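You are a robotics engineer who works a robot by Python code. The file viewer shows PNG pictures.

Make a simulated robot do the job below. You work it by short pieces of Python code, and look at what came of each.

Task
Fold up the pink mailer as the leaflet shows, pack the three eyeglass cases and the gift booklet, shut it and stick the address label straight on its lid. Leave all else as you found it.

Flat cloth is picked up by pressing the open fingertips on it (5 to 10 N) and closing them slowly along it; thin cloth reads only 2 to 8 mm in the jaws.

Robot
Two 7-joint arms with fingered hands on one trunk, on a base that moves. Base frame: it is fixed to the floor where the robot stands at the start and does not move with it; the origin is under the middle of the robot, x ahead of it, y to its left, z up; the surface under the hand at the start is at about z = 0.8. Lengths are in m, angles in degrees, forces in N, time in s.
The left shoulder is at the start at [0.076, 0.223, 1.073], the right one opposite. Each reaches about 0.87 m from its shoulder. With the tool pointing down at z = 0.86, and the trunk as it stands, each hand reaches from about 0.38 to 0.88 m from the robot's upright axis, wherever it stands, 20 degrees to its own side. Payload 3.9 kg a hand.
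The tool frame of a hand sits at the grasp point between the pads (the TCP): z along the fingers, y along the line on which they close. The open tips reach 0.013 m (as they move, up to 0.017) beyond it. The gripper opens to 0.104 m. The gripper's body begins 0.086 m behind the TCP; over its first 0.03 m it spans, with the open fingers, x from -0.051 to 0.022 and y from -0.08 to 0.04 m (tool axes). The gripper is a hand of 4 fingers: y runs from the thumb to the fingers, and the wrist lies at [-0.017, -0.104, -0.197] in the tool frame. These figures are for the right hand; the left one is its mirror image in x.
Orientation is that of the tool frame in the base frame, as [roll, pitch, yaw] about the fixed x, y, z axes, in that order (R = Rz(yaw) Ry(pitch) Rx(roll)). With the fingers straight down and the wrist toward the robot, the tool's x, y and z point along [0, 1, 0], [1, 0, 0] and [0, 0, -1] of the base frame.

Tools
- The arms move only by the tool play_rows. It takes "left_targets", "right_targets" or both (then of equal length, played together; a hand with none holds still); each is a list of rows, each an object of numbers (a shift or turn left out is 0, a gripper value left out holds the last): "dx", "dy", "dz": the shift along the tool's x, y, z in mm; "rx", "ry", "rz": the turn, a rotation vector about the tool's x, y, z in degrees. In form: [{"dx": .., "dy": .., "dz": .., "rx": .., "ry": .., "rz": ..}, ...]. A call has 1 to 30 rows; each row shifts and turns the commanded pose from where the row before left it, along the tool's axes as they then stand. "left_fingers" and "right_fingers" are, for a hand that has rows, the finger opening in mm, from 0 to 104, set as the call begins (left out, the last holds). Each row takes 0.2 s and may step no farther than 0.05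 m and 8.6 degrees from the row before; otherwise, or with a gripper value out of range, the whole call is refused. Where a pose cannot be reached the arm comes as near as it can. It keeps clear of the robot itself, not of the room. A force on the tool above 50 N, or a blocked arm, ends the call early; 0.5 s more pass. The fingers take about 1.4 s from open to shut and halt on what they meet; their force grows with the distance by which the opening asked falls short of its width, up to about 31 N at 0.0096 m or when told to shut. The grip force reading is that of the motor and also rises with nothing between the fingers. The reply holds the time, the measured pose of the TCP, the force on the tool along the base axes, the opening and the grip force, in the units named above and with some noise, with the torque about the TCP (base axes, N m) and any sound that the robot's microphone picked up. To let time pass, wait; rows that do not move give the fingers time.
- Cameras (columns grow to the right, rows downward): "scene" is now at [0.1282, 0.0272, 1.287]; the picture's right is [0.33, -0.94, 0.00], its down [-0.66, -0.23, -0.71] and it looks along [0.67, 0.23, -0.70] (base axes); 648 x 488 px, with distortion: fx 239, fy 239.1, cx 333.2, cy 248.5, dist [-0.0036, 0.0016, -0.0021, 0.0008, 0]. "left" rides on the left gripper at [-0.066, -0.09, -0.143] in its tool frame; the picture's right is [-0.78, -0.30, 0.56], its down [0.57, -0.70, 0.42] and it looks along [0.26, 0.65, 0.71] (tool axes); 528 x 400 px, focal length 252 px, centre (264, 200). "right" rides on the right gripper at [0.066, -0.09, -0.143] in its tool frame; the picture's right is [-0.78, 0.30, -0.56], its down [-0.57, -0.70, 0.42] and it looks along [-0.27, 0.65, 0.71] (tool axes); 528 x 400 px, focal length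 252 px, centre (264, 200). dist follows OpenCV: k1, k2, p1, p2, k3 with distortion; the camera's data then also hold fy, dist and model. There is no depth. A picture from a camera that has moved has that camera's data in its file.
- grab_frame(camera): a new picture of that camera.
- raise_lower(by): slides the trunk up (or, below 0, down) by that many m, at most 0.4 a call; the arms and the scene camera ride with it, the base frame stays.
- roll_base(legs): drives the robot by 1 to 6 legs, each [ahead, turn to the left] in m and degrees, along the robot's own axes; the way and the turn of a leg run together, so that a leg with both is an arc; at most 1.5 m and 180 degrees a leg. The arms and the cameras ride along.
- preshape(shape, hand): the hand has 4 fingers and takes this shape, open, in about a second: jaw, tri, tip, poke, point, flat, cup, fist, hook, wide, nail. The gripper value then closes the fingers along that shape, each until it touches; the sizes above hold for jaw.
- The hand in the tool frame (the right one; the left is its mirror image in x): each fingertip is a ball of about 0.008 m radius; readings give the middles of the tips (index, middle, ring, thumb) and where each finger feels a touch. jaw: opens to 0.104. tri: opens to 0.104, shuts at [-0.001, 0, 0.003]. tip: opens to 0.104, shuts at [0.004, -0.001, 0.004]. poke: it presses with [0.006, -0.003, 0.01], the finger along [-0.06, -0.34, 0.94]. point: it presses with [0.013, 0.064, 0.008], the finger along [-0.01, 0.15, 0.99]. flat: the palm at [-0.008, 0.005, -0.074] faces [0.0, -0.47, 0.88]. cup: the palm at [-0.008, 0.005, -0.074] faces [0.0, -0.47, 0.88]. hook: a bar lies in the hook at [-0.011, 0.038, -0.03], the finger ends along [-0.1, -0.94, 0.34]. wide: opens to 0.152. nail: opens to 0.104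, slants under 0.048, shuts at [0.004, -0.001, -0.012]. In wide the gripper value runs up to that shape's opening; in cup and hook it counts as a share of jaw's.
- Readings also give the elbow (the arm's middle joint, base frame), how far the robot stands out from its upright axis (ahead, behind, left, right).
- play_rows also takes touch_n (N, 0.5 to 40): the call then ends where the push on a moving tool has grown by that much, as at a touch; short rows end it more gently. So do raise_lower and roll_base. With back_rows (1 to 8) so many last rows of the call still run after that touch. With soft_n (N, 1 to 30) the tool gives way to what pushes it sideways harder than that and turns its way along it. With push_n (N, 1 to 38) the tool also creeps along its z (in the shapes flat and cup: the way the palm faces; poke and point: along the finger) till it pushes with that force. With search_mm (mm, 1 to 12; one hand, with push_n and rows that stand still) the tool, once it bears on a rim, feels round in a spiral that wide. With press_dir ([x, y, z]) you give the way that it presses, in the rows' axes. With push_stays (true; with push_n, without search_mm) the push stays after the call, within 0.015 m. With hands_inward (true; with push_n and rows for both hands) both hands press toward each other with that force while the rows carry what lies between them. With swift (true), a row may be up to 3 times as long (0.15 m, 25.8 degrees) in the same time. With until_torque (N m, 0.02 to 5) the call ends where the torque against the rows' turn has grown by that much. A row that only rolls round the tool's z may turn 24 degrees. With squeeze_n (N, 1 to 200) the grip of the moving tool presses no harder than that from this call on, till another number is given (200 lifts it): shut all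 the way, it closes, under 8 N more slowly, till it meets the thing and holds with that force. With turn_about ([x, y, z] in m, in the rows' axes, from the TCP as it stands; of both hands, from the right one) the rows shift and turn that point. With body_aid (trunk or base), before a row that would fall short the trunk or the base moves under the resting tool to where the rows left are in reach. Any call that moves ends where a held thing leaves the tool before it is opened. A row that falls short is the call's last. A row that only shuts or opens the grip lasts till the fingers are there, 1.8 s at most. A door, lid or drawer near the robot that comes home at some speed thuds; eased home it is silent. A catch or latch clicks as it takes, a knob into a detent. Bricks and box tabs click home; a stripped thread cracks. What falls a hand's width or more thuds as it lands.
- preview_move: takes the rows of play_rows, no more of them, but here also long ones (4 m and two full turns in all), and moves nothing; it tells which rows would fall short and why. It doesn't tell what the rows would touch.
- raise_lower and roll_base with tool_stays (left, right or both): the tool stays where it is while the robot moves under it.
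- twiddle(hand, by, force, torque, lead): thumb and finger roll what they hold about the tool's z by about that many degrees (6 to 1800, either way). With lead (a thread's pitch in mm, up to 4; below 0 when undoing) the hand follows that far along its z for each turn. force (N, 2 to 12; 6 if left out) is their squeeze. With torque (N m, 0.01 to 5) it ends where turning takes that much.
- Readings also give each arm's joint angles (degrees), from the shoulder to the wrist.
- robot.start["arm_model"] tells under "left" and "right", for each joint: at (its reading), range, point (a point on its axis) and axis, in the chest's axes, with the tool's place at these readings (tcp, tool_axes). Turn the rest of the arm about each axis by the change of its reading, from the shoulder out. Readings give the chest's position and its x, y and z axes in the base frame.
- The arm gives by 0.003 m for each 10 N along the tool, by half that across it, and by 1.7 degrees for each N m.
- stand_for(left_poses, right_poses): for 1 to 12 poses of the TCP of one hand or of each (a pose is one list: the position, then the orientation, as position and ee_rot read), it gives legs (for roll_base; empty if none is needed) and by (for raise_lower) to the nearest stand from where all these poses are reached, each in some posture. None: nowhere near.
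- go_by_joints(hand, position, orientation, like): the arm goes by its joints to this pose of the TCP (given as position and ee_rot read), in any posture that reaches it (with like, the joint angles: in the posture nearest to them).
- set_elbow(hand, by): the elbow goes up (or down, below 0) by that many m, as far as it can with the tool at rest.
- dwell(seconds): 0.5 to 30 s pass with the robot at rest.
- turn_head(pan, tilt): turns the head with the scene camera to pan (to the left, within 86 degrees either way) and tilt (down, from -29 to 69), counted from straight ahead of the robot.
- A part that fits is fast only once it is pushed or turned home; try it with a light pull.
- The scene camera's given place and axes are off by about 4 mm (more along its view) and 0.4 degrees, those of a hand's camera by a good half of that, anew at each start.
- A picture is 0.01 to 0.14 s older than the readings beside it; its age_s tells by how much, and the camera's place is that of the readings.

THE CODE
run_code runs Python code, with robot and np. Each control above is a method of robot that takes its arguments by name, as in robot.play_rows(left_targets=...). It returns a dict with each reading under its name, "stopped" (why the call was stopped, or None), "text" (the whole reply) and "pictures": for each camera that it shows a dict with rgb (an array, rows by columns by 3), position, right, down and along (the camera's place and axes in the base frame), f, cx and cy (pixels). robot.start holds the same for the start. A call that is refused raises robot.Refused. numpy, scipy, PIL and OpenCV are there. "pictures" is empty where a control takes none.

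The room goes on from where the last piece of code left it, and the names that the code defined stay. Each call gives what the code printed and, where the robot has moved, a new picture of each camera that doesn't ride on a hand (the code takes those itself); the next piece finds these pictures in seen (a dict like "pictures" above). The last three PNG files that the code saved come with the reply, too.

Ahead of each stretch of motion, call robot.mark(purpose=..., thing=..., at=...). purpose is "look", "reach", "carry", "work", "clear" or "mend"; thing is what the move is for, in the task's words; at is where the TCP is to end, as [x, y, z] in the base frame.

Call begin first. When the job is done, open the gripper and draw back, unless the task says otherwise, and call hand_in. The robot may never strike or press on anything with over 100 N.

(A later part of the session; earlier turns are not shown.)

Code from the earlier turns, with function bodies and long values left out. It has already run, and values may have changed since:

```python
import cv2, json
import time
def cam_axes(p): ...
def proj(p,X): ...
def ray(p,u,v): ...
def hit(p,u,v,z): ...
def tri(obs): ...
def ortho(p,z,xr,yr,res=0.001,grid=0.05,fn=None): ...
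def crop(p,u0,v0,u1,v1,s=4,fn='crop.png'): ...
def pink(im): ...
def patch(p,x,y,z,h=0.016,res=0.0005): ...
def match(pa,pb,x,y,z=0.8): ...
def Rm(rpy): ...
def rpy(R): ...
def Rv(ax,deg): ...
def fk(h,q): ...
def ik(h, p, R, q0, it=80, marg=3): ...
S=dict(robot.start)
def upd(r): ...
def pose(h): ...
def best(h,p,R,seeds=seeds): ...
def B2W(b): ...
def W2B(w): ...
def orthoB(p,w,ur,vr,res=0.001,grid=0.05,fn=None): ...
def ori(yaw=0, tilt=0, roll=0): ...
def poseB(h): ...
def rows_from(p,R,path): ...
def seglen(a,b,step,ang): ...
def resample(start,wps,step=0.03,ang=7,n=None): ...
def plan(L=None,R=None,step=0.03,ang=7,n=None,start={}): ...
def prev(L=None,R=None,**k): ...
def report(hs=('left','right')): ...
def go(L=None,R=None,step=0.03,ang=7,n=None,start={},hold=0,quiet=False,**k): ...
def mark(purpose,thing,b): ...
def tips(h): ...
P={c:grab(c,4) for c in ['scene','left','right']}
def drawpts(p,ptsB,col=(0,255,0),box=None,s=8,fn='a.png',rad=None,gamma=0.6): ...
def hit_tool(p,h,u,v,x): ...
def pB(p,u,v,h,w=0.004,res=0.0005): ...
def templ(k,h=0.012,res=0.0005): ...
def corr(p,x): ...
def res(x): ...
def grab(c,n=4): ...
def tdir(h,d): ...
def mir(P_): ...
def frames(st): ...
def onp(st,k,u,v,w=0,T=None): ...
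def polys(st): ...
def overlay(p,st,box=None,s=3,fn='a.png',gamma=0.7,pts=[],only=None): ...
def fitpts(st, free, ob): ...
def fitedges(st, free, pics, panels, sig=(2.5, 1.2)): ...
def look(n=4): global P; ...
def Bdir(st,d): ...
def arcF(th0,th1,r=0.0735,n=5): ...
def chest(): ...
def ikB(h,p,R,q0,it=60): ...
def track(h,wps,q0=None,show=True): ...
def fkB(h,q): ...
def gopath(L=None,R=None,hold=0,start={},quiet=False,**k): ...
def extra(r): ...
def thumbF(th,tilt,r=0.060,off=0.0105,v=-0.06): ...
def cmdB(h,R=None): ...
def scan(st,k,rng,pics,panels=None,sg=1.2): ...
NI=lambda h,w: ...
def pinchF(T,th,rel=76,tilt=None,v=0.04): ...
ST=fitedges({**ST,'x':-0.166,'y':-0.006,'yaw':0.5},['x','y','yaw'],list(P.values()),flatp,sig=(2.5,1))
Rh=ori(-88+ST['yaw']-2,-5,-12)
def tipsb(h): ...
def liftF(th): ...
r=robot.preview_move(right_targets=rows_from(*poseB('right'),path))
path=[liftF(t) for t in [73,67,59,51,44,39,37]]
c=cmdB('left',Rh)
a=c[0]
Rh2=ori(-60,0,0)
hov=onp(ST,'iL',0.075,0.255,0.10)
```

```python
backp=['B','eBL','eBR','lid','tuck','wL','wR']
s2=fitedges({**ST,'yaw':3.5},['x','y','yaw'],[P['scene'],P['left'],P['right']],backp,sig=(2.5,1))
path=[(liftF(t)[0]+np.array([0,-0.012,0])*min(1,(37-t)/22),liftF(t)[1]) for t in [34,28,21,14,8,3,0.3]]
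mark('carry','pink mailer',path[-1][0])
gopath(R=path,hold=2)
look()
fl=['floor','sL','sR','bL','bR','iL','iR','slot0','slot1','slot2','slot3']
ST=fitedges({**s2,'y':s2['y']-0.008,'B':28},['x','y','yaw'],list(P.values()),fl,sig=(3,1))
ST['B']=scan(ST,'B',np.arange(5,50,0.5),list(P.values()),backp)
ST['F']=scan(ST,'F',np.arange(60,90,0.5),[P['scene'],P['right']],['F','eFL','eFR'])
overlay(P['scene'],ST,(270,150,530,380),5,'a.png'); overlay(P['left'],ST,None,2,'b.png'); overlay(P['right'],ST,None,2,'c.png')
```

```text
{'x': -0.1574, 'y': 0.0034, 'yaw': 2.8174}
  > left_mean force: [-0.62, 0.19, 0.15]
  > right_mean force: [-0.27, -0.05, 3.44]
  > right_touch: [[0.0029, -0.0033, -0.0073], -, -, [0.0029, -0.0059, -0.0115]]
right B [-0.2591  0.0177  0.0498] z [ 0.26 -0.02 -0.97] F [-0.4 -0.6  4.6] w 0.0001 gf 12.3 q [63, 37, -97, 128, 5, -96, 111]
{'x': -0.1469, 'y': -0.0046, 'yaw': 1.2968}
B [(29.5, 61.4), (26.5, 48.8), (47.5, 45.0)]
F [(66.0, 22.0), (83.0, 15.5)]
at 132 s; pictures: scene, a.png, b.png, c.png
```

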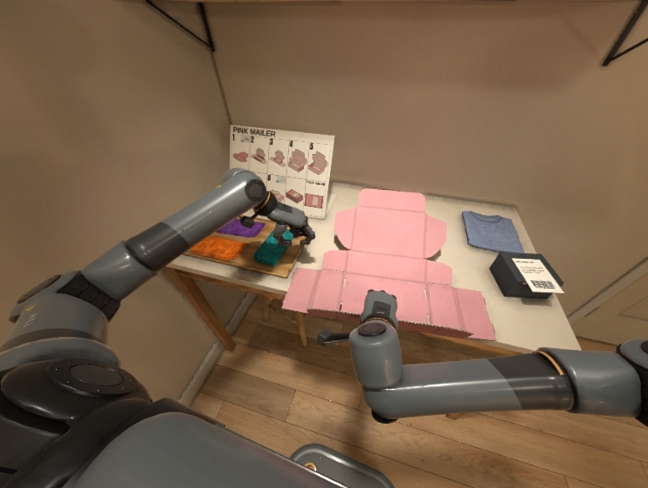

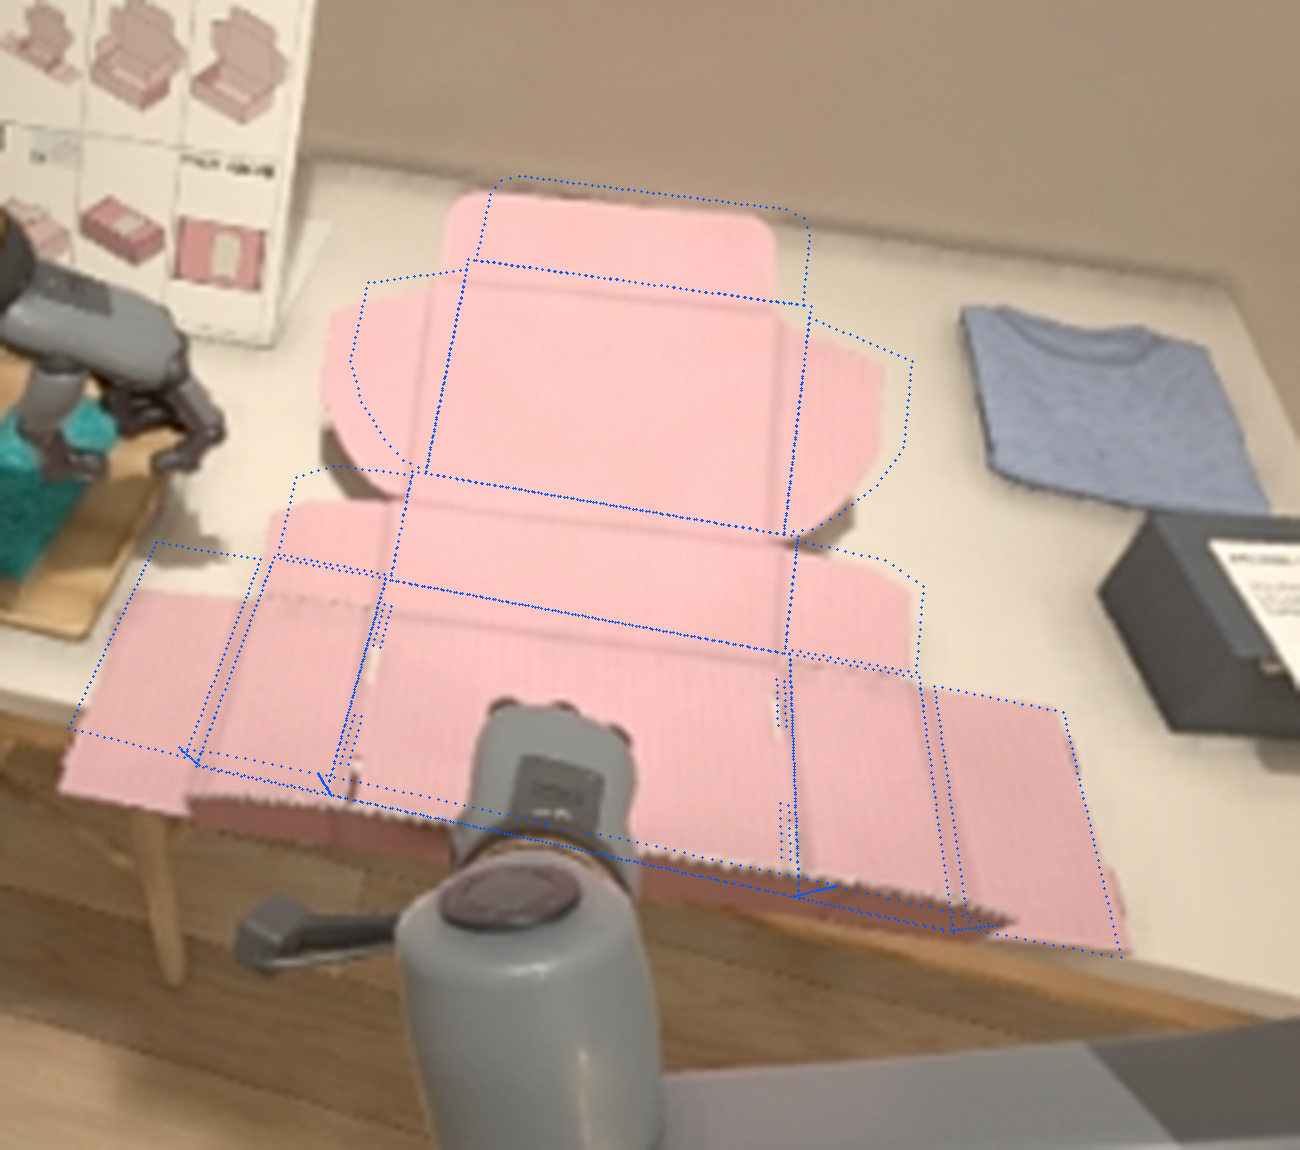

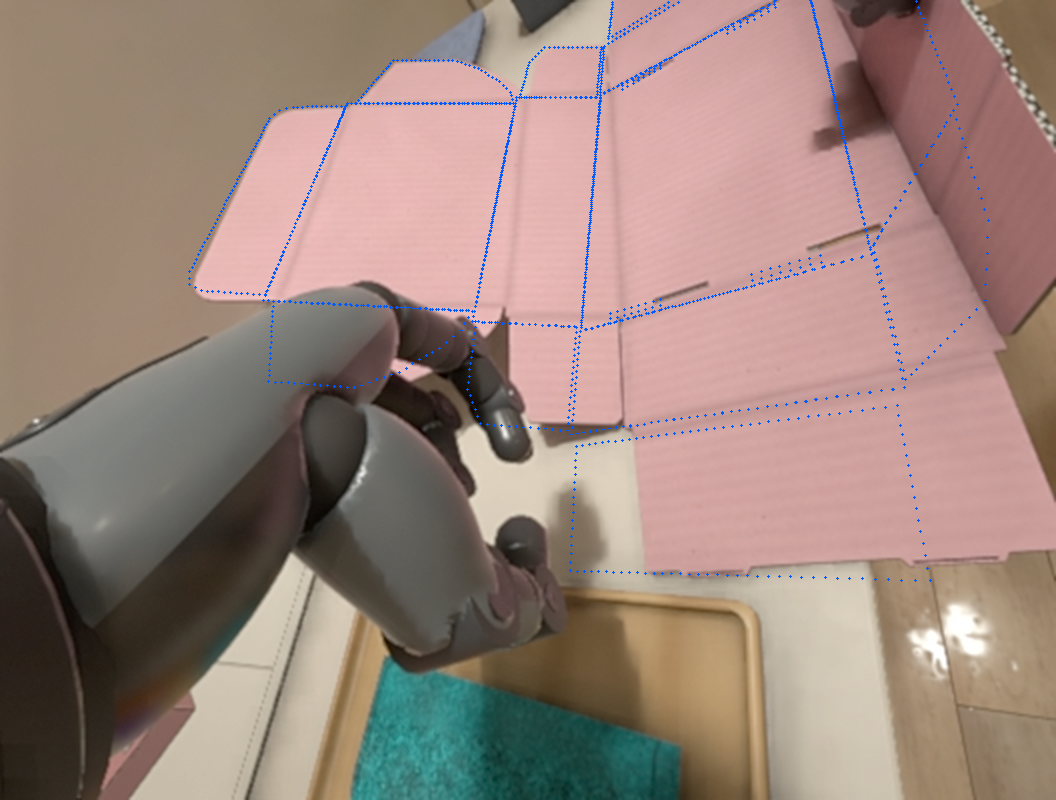

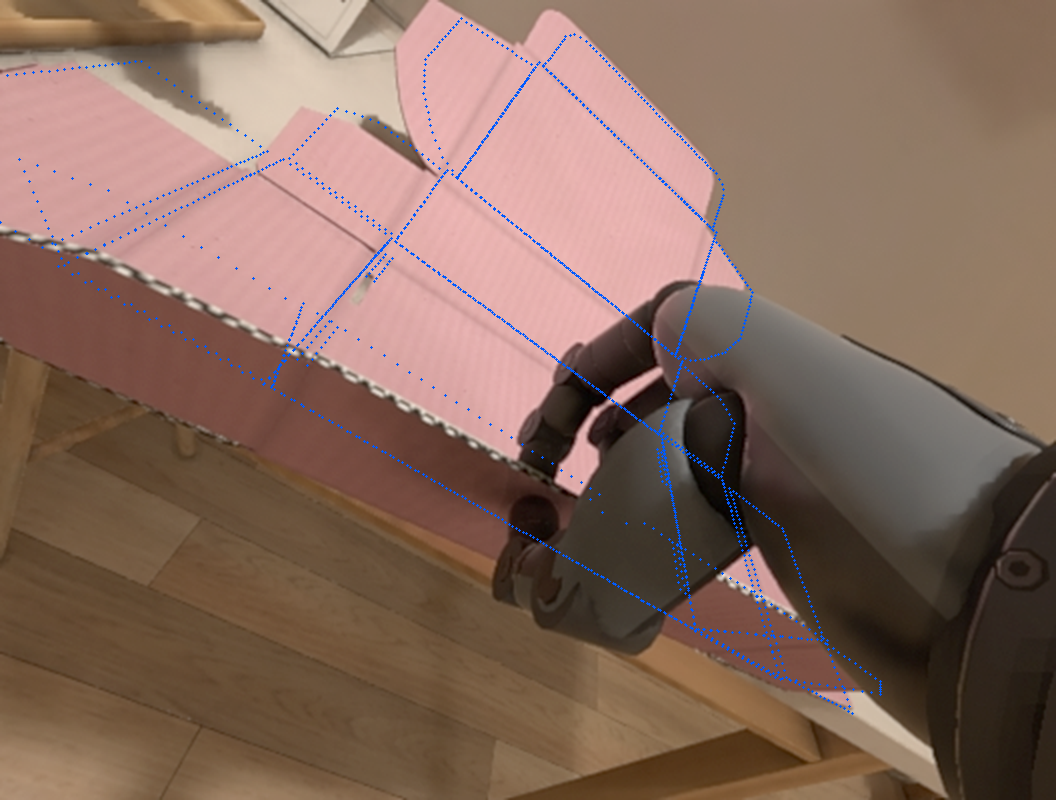

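```python
def edgemap(p,sg):
    k_=np.clip(pink(p['rgb']),0.07,0.15); g=np.hypot(cv2.Sobel(k_,cv2.CV_32F,1,0),cv2.Sobel(k_,cv2.CV_32F,0,1))
    L=np.log(p['rgb'].astype(np.float32).mean(2)+8); d=np.clip(cv2.GaussianBlur(L,(0,0),3)-cv2.GaussianBlur(L,(0,0),0.8),0,0.06)
    m=cv2.erode((cv2.GaussianBlur(pink(p['rgb']),(0,0),1.5)>0.11).astype(np.uint8),np.ones((5,5),np.uint8))
    br=cv2.erode((p['rgb'][...,0]>110).astype(np.uint8),np.ones((5,5),np.uint8))
    return cv2.GaussianBlur(np.minimum(g,0.25)+3*d*m*br,(0,0),sg)
def samp(st,panels,ds=0.004):
    D=polys(st); X=[]
    for k in panels:
        Q=D[k]
        for a,b in zip(Q,np.roll(Q,-1,0)): X.append(np.linspace(a,b,max(2,int(round(np.linalg.norm(a-b)/ds+0.013)))))
    return np.vstack(X)
def score(X,pics,G):
    X=B2W(X); c=0
    for p,g in zip(pics,G):
        uv=proj(p,X).astype(np.float32); uv[(X-p['position'])@p['along']<0.03]=-9
        c+=cv2.remap(g,uv[None,:,0],uv[None,:,1],cv2.INTER_LINEAR).sum()
    return c
def fitpose(st,pics,panels,rx=0.016,ry=0.012,ra=4):
    X0=samp({**st,'x':0,'y':0,'yaw':0},panels); best=(st['x'],st['y'],st['yaw'])
    for sg,dx,da,nx,ny,na in [(2,0.002,0.5,int(rx/0.002),int(ry/0.002),int(ra/0.5)),(1,0.0005,0.15,4,4,3)]:
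        G=[edgemap(p,sg) for p in pics]; res_=[]
        for a in best[2]+da*np.arange(-na,na+1):
            Xr=X0@Rv([0,0,1],a).T
            for x in best[0]+dx*np.arange(-nx,nx+1):
                for y in best[1]+dx*np.arange(-ny,ny+1): res_.append((score(Xr+[x,y,0],pics,G),x,y,a))
        best=max(res_)[1:]
    print('pose',np.round(best,4)); return {**st,'x':float(best[0]),'y':float(best[1]),'yaw':float(best[2])}
def scan(st,k,rng,pics,panels=None,sg=1.2):
    G=[edgemap(p,sg) for p in pics]; out=np.array([score(samp({**st,k:a},panels or [k],0.003),pics,G) for a in rng])
    pk=[i for i in range(1,len(out)-1) if out[i]>=out[i-1] and out[i]>=out[i+1]]
    pk=sorted(pk,key=lambda i:-out[i])[:3]; print(k,[(float(rng[i]),round(float(out[i]),1)) for i in pk])
    return float(rng[pk[0]]) if pk else st[k]
def show(st=None,box=(270,150,530,380)):
    st=st or ST
    overlay(P['scene'],st,box,5,'a.png'); overlay(P['left'],st,None,2,'b.png'); overlay(P['right'],st,None,2,'c.png')
t0=time.time()
ST=fitpose({**ST,'x':-0.166,'y':-0.008,'yaw':5},list(P.values()),fl)
ST['B']=scan(ST,'B',np.arange(5,50,0.5),list(P.values()),backp)
ST['F']=scan(ST,'F',np.arange(60,90,0.5),[P['scene'],P['right']],['F','eFL','eFR'])
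print(time.time()-t0); show()
```

```text
pose [-0.1655 -0.0085  5.8   ]
B [(31.0, 243.5), (42.5, 147.1), (21.5, 127.7)]
F [(74.0, 28.1)]
2.0752503871917725
at 132 s; pictures: a.png, b.png, c.png
```

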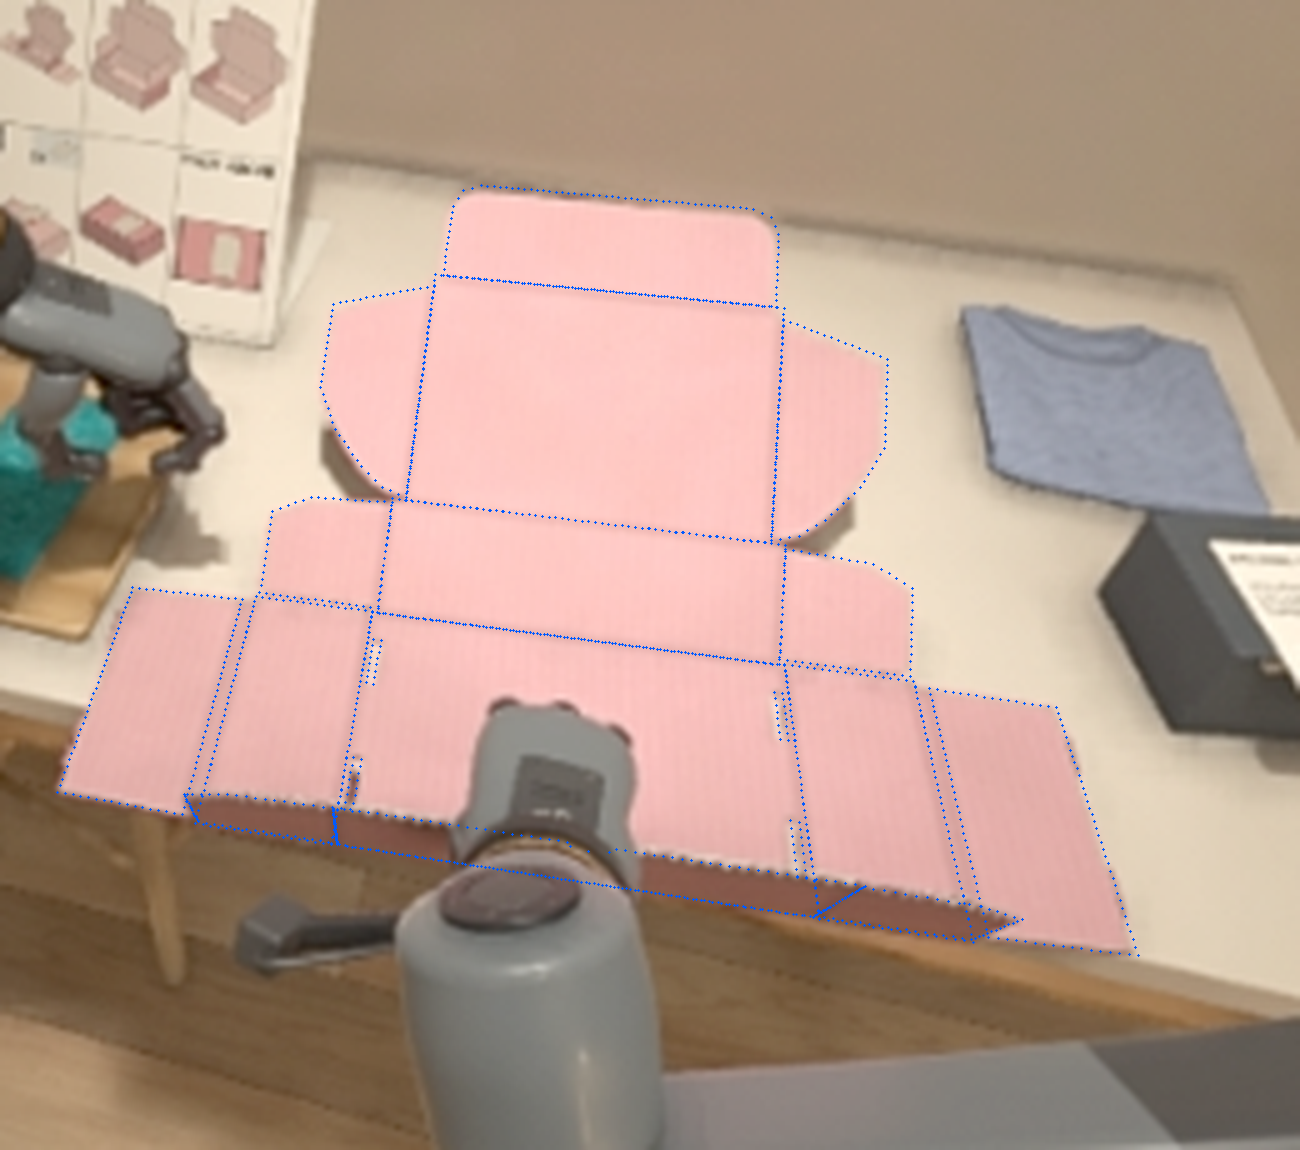

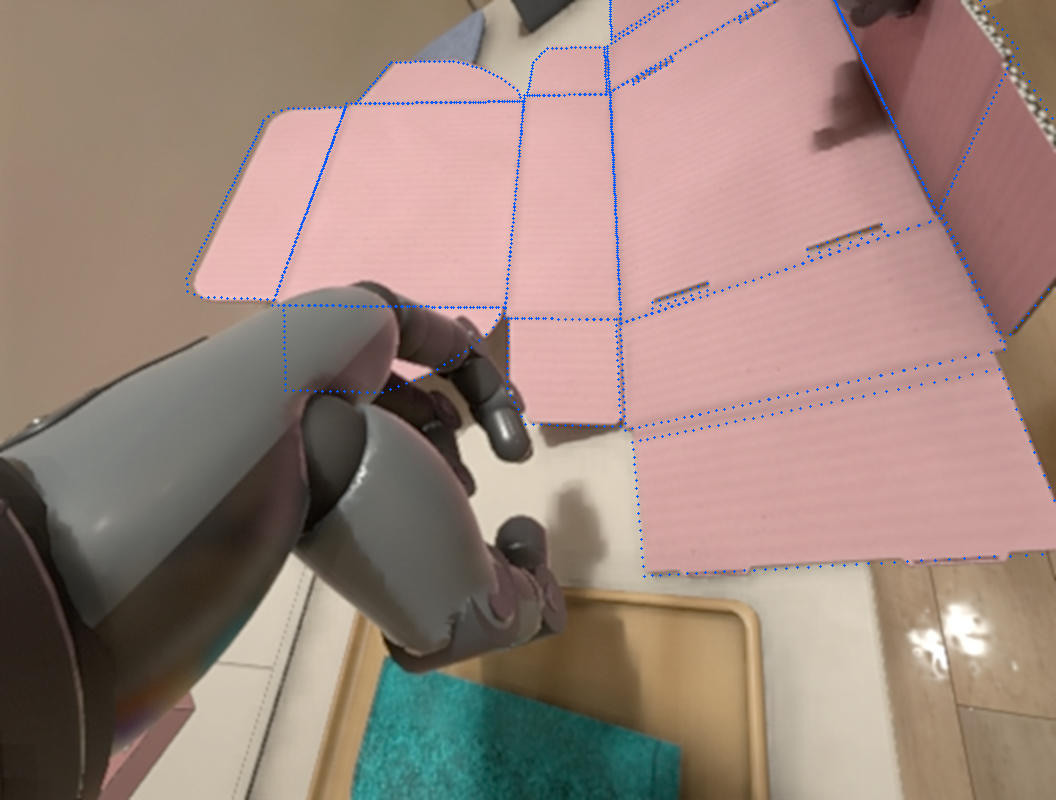

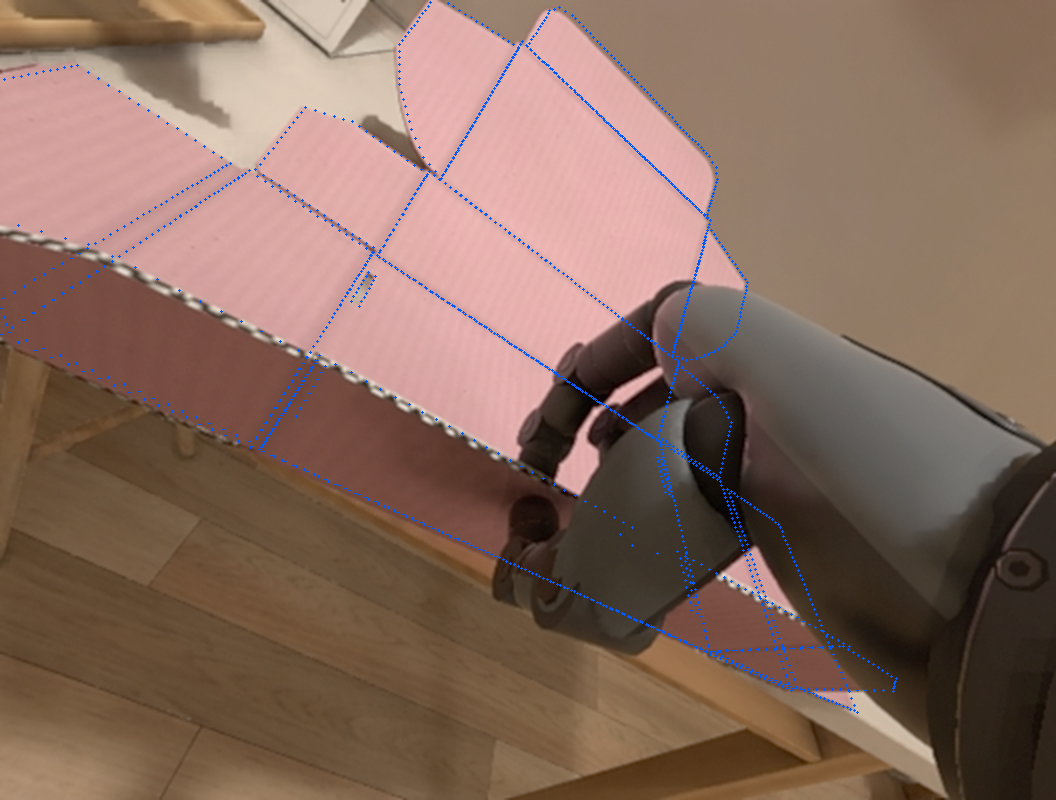

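```python
Rh2=ori(-45+ST['yaw'],0,0); ph=onp(ST,'iL',0.04,0.251,0.0)+[0,0,-0.0015]
RI=np.array([0.0104,0.0309,-0.0118])
def hookB(th,lid=0,u=0.287,off=0.0105,tilt=None):
    R=ori(ST['yaw'],5-30*(th-31)/104 if tilt is None else tilt)
    return onp({**ST,'B':th,'lid':lid},'wR',u,-0.134,-off)-R@RI,R
pr0,Rr0=poseB('right')
h0=hookB(31,u=0.322,off=0.014)
Rw=[(pr0+[-0.01,0,0.045],ori(2,12)),([-0.15,-0.06,0.15],ori(5,8)),(h0[0]+[-0.03,0,0.055],h0[1]),(h0[0]+[0,0,0.03],h0[1]),h0]
prev(R=Rw+[hookB(31,off=0.014)]+[hookB(t,12*min(1,(t-31)/60)) for t in (45,60,75,90,105,120,135)],step=0.045)
mark('reach','pink mailer',ph)
go(L=[(ph+[0,0,0.02],Rh2),(ph+[0,0,0.002],Rh2)],step=0.02)
mark('work','pink mailer',ph)
r=upd(robot.play_rows(left_targets=[{}]*6,push_n=20,push_stays=True)); extra(r); report(['left']); print(tipsb('left'))
```

```text
22 rows: every row is in reach
right fingertips at the last pose, as now bent (base frame): [[0.458, -0.078, 0.945], [0.478, -0.09, 0.987], [0.485, -0.108, 0.996], [0.447, -0.087, 0.951]]
  > right_touch: [[0.0031, -0.0027, -0.0073], -, -, [0.0029, -0.0066, -0.0129]]
left B [-0.1497  0.2457  0.0055] z [-0.  0. -1.] F [0.5 0.8 0.2] w 0.0202 gf 0.1 q [8, 61, -22, 116, 59, -54, -1]
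  > left_mean force: [-2.31, 1.16, 13.76]
  > left_still pressing with: 20
  > left_touch: [[-0.0099, 0.0157, -0.0054], -, -, [-0.004, -0.0139, -0.0049]]
  > right_mean force: [0.9, 0.08, 1.23]
  > right_touch: [[0.0033, -0.0034, -0.0071], -, -, [0.0029, -0.0069, -0.013]]
left B [-0.1481  0.2457 -0.0021] z [ 0.01  0.   -1.  ] F [-2.3  2.5 20.2] w 0.0211 gf 0.2 q [8, 60, -23, 115, 58, -53, -1]
[[0.0484 0.2338 0.0098]
 [0.0482 0.2616 0.0421]
 [0.059  0.2783 0.0519]
 [0.0301 0.2651 0.0119]]
at 135 s; pictures: scene
```

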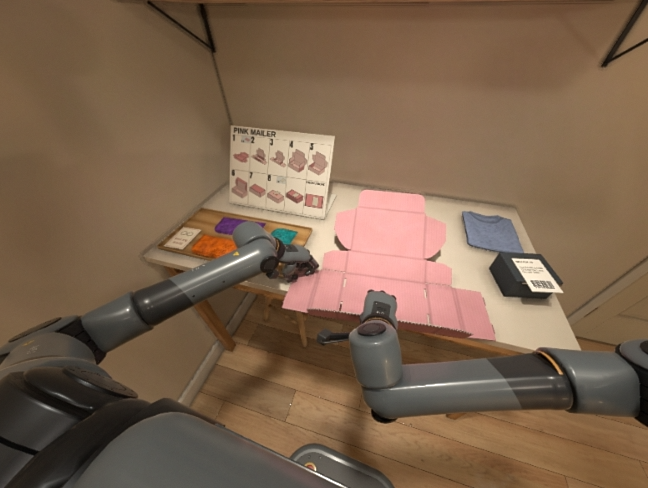

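```python
mark('reach','pink mailer lid',h0[0])
st0=poseB('right')
path=[st0,st0]+resample(st0,Rw,0.03,7)
gopath(R=path,right_fingers=48,squeeze_n=200)
look()
ST=fitpose(ST,list(P.values()),fl,0.006,0.006,2)
ST['B']=scan(ST,'B',np.arange(20,40,0.5),list(P.values()),backp)
ST['F']=scan(ST,'F',np.arange(60,90,0.5),[P['scene'],P['left']],['F','eFL','eFR'])
print(tipsb('right')); show()
```

```text
> left_still pressing with: 20
  > left_touch: [[-0.0113, 0.0151, -0.0067], -, -, [-0.0042, -0.0174, -0.0073]]
right B [ 0.1159 -0.1273  0.0951] z [ 0.09  0.01 -1.  ] F [-0.1 -0.2  0.1] w 0.0486 gf 0.1 q [79, 23, -78, 42, 65, -42, 37]
pose [-0.1665 -0.0105  5.65  ]
B [(29.0, 132.2), (39.0, 74.6), (21.0, 66.6)]
F [(74.5, 11.8), (62.0, 3.0)]
[[ 0.3    -0.1342  0.108 ]
 [ 0.2622 -0.1545  0.1403]
 [ 0.2586 -0.1735  0.1484]
 [ 0.2354 -0.1431  0.1036]]
at 141 s; pictures: scene, a.png, b.png, c.png
```

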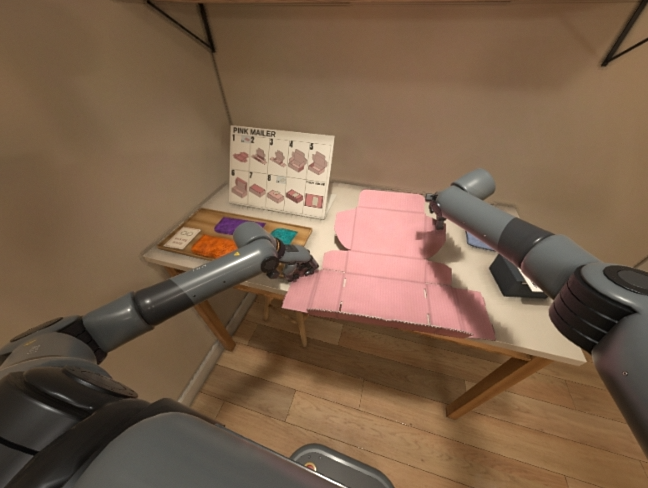

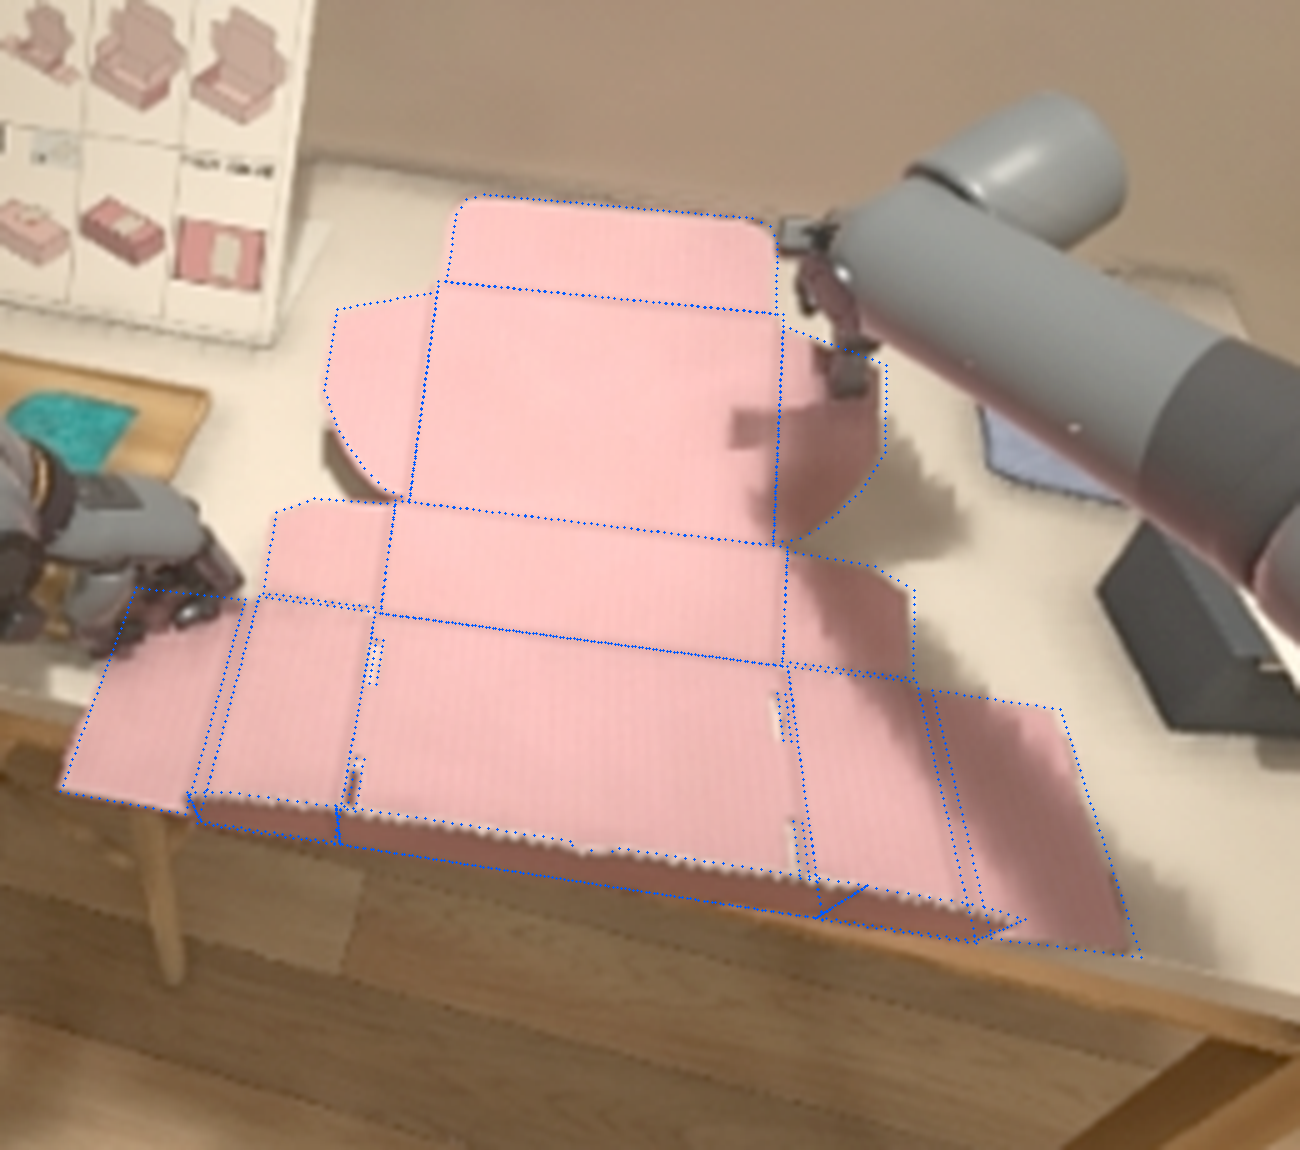

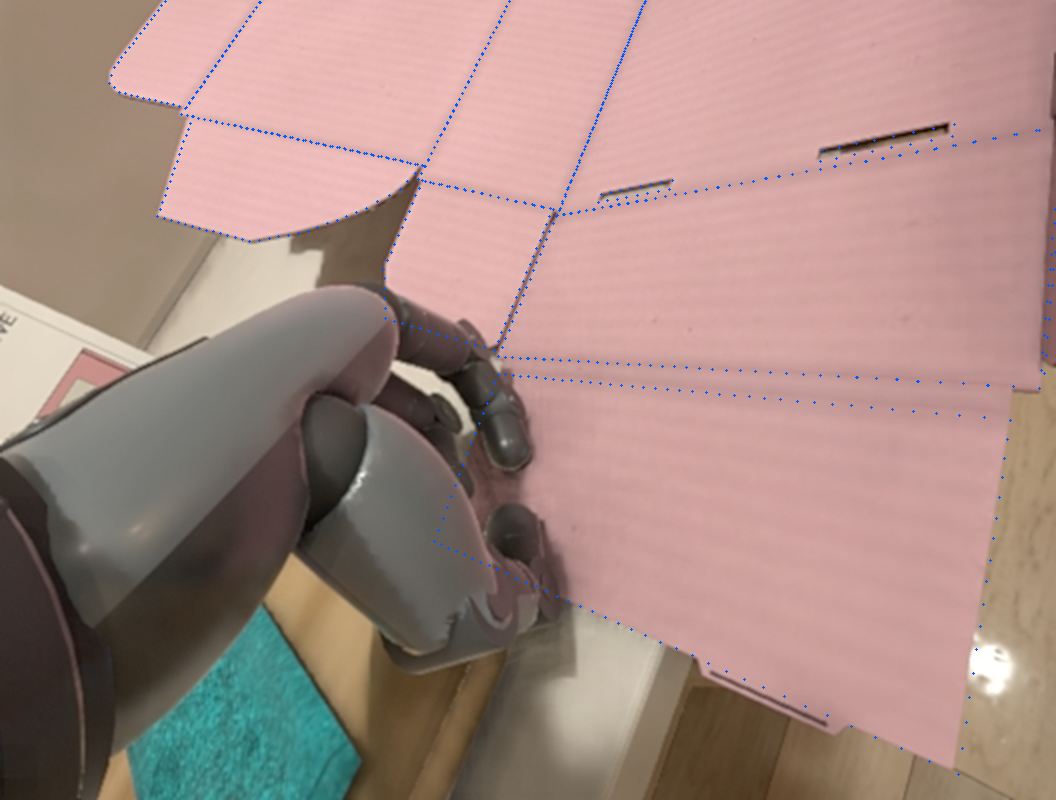

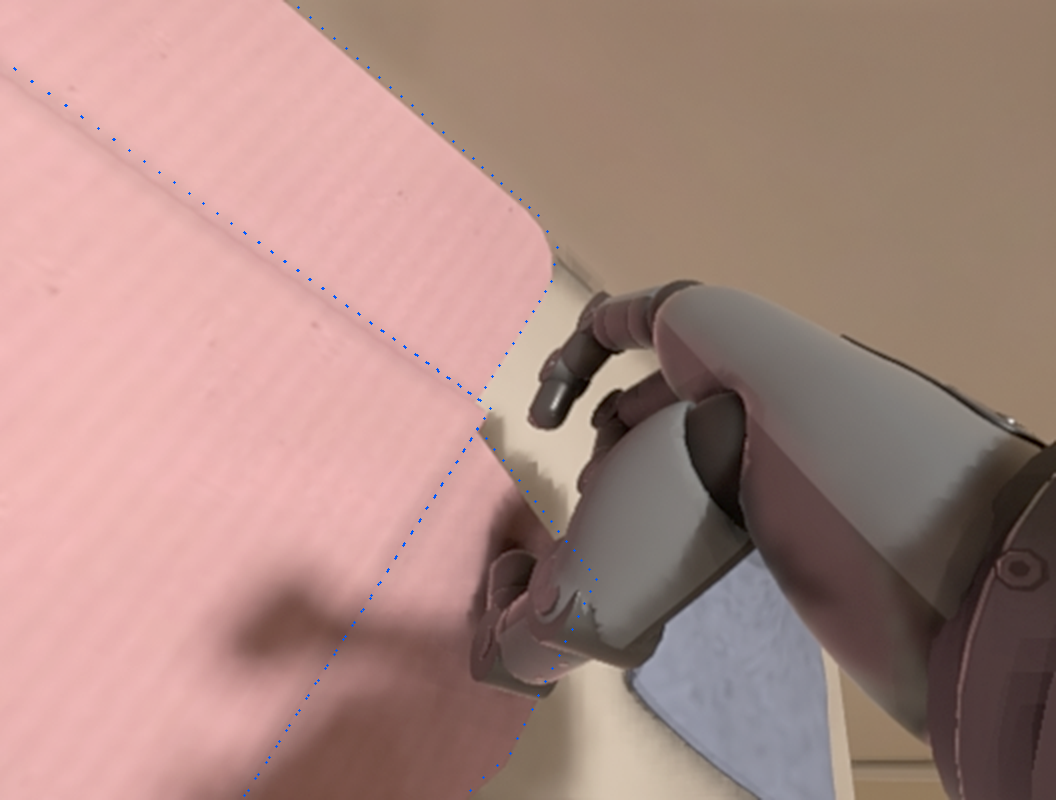

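```python
import inspect
print(ST)
report()
```

```text
{'floor': 0.0, 'F': 74.5, 'B': 29.0, 'eFL': 0.0, 'eFR': 0.0, 'eBL': 0.0, 'eBR': 0.0, 'lid': 0.0, 'tuck': 0.0, 'wL': 0.0, 'wR': 0.0, 'sL': 0.0, 'bL': 0.0, 'iL': 0.0, 'sR': 0.0, 'bR': 0.0, 'iR': 0.0, 'x': -0.1665, 'y': -0.0105, 'yaw': 5.6499999999999995}
left B [-0.1476  0.2447 -0.0042] z [ 0.01  0.   -1.  ] F [-1.4  0.7 21.1] w 0.0197 gf 0.3 q [8, 60, -23, 114, 58, -53, -1]
right B [ 0.1159 -0.1273  0.0951] z [ 0.09  0.01 -1.  ] F [-0.1 -0.2  0.1] w 0.0486 gf 0.1 q [79, 23, -78, 42, 65, -42, 37]
at 141 s; pictures: none, as the robot has not moved
```

```python
look(); show()
```

```text
at 141 s; pictures: a.png, b.png, c.png
```

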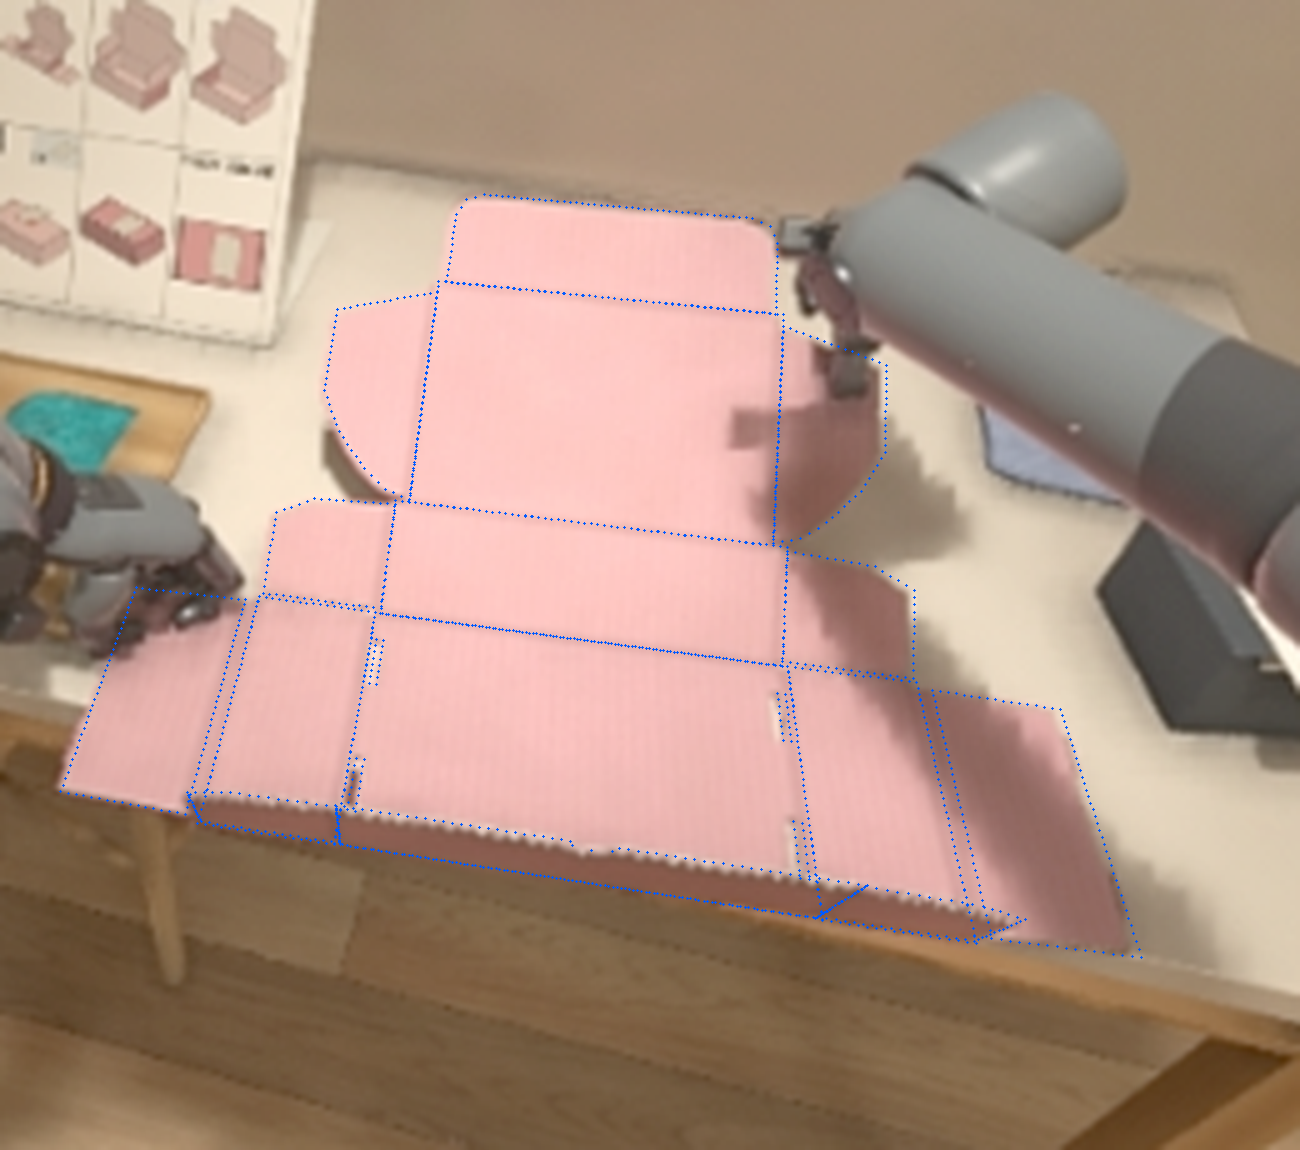

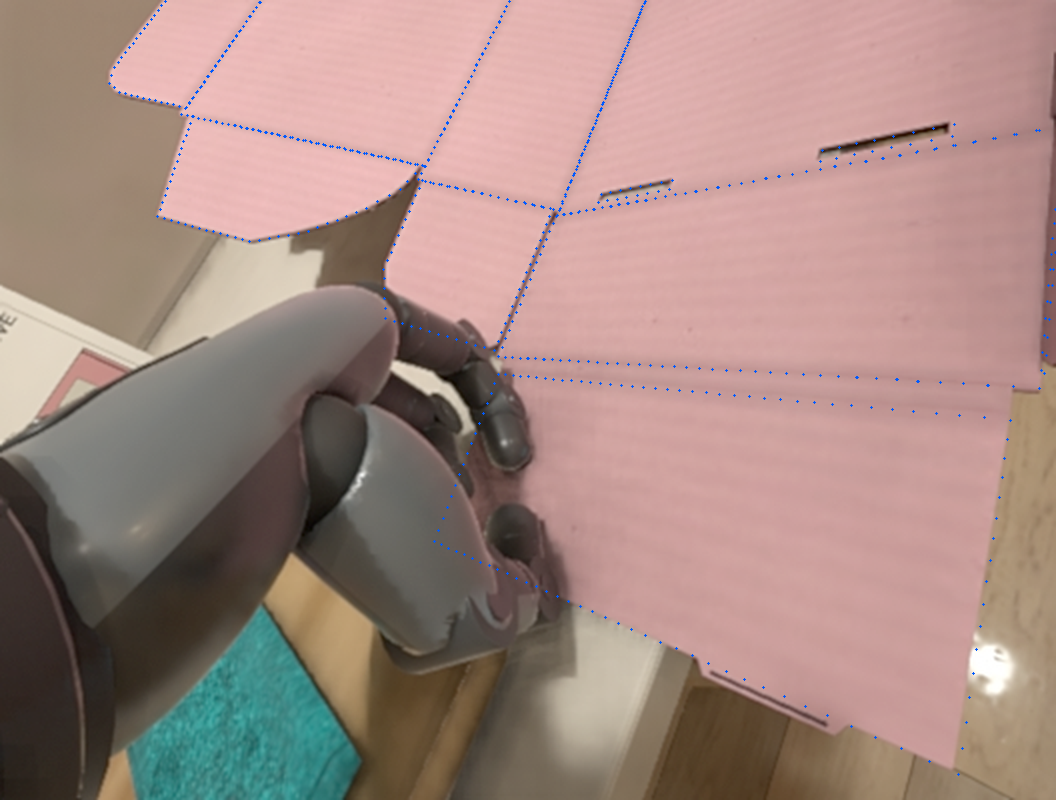

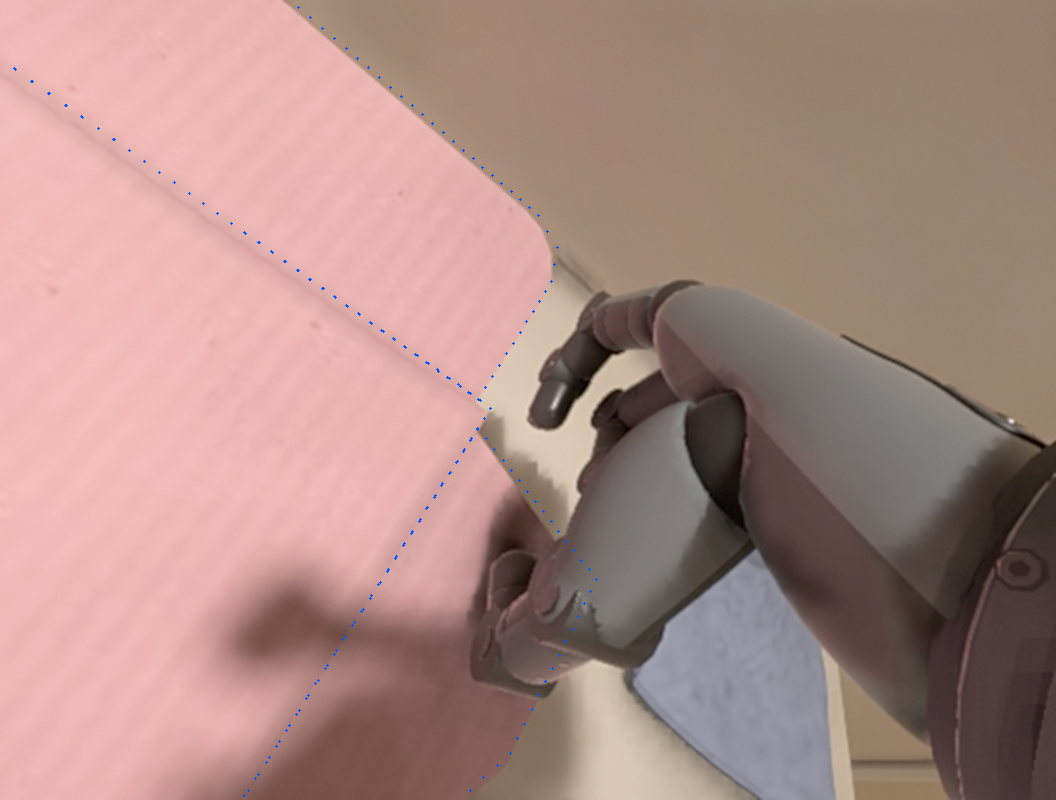

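```python
def arcB(t): return hookB(t,lid=12*min(1,max(0,(t-31)/60)))
mark('work','back wall of the mailer',arcB(85)[0])
path=[hookB(30,u=0.305,off=0.014),hookB(29.5,off=0.014)]+[arcB(t) for t in np.arange(34,86,4.25)]
r=gopath(R=path,hold=1)
report(['left']); look(); print(tipsb('right'))
st=dict(ST); st['B']=scan(st,'B',np.arange(50,110,1.),list(P.values()),['B','eBL','eBR']); st['lid']=scan(st,'lid',np.arange(-10,60,1.),list(P.values()),['lid','wL','tuck'])
show(st,(250,100,560,380))
```

```text
> left_still pressing with: 20
  > left_touch: [[-0.0114, 0.0153, -0.0067], -, -, [-0.0034, -0.0185, -0.0072]]
  > right_touch: [[0.0091, 0.0245, -0.01], -, -, -]
right B [-0.1022 -0.1509  0.2044] z [-0.18 -0.02 -0.98] F [ 1.  -0.2 -1.2] w 0.0485 gf 0.0 q [82, 64, -73, 109, 75, -72, 56]
left B [-0.1487  0.2449 -0.0043] z [ 0.01  0.   -1.  ] F [-2.3  0.3 19.8] w 0.0197 gf 0.4 q [8, 60, -23, 115, 58, -53, -1]
[[ 0.0826 -0.1366  0.2104]
 [ 0.0552 -0.1563  0.2499]
 [ 0.0541 -0.1753  0.2588]
 [ 0.0195 -0.1453  0.2217]]
B [(90.0, 59.7), (63.0, 39.9)]
lid [(1.0, 79.9), (43.0, 61.5), (58.0, 58.4)]
at 145 s; pictures: scene, a.png, b.png, c.png
```

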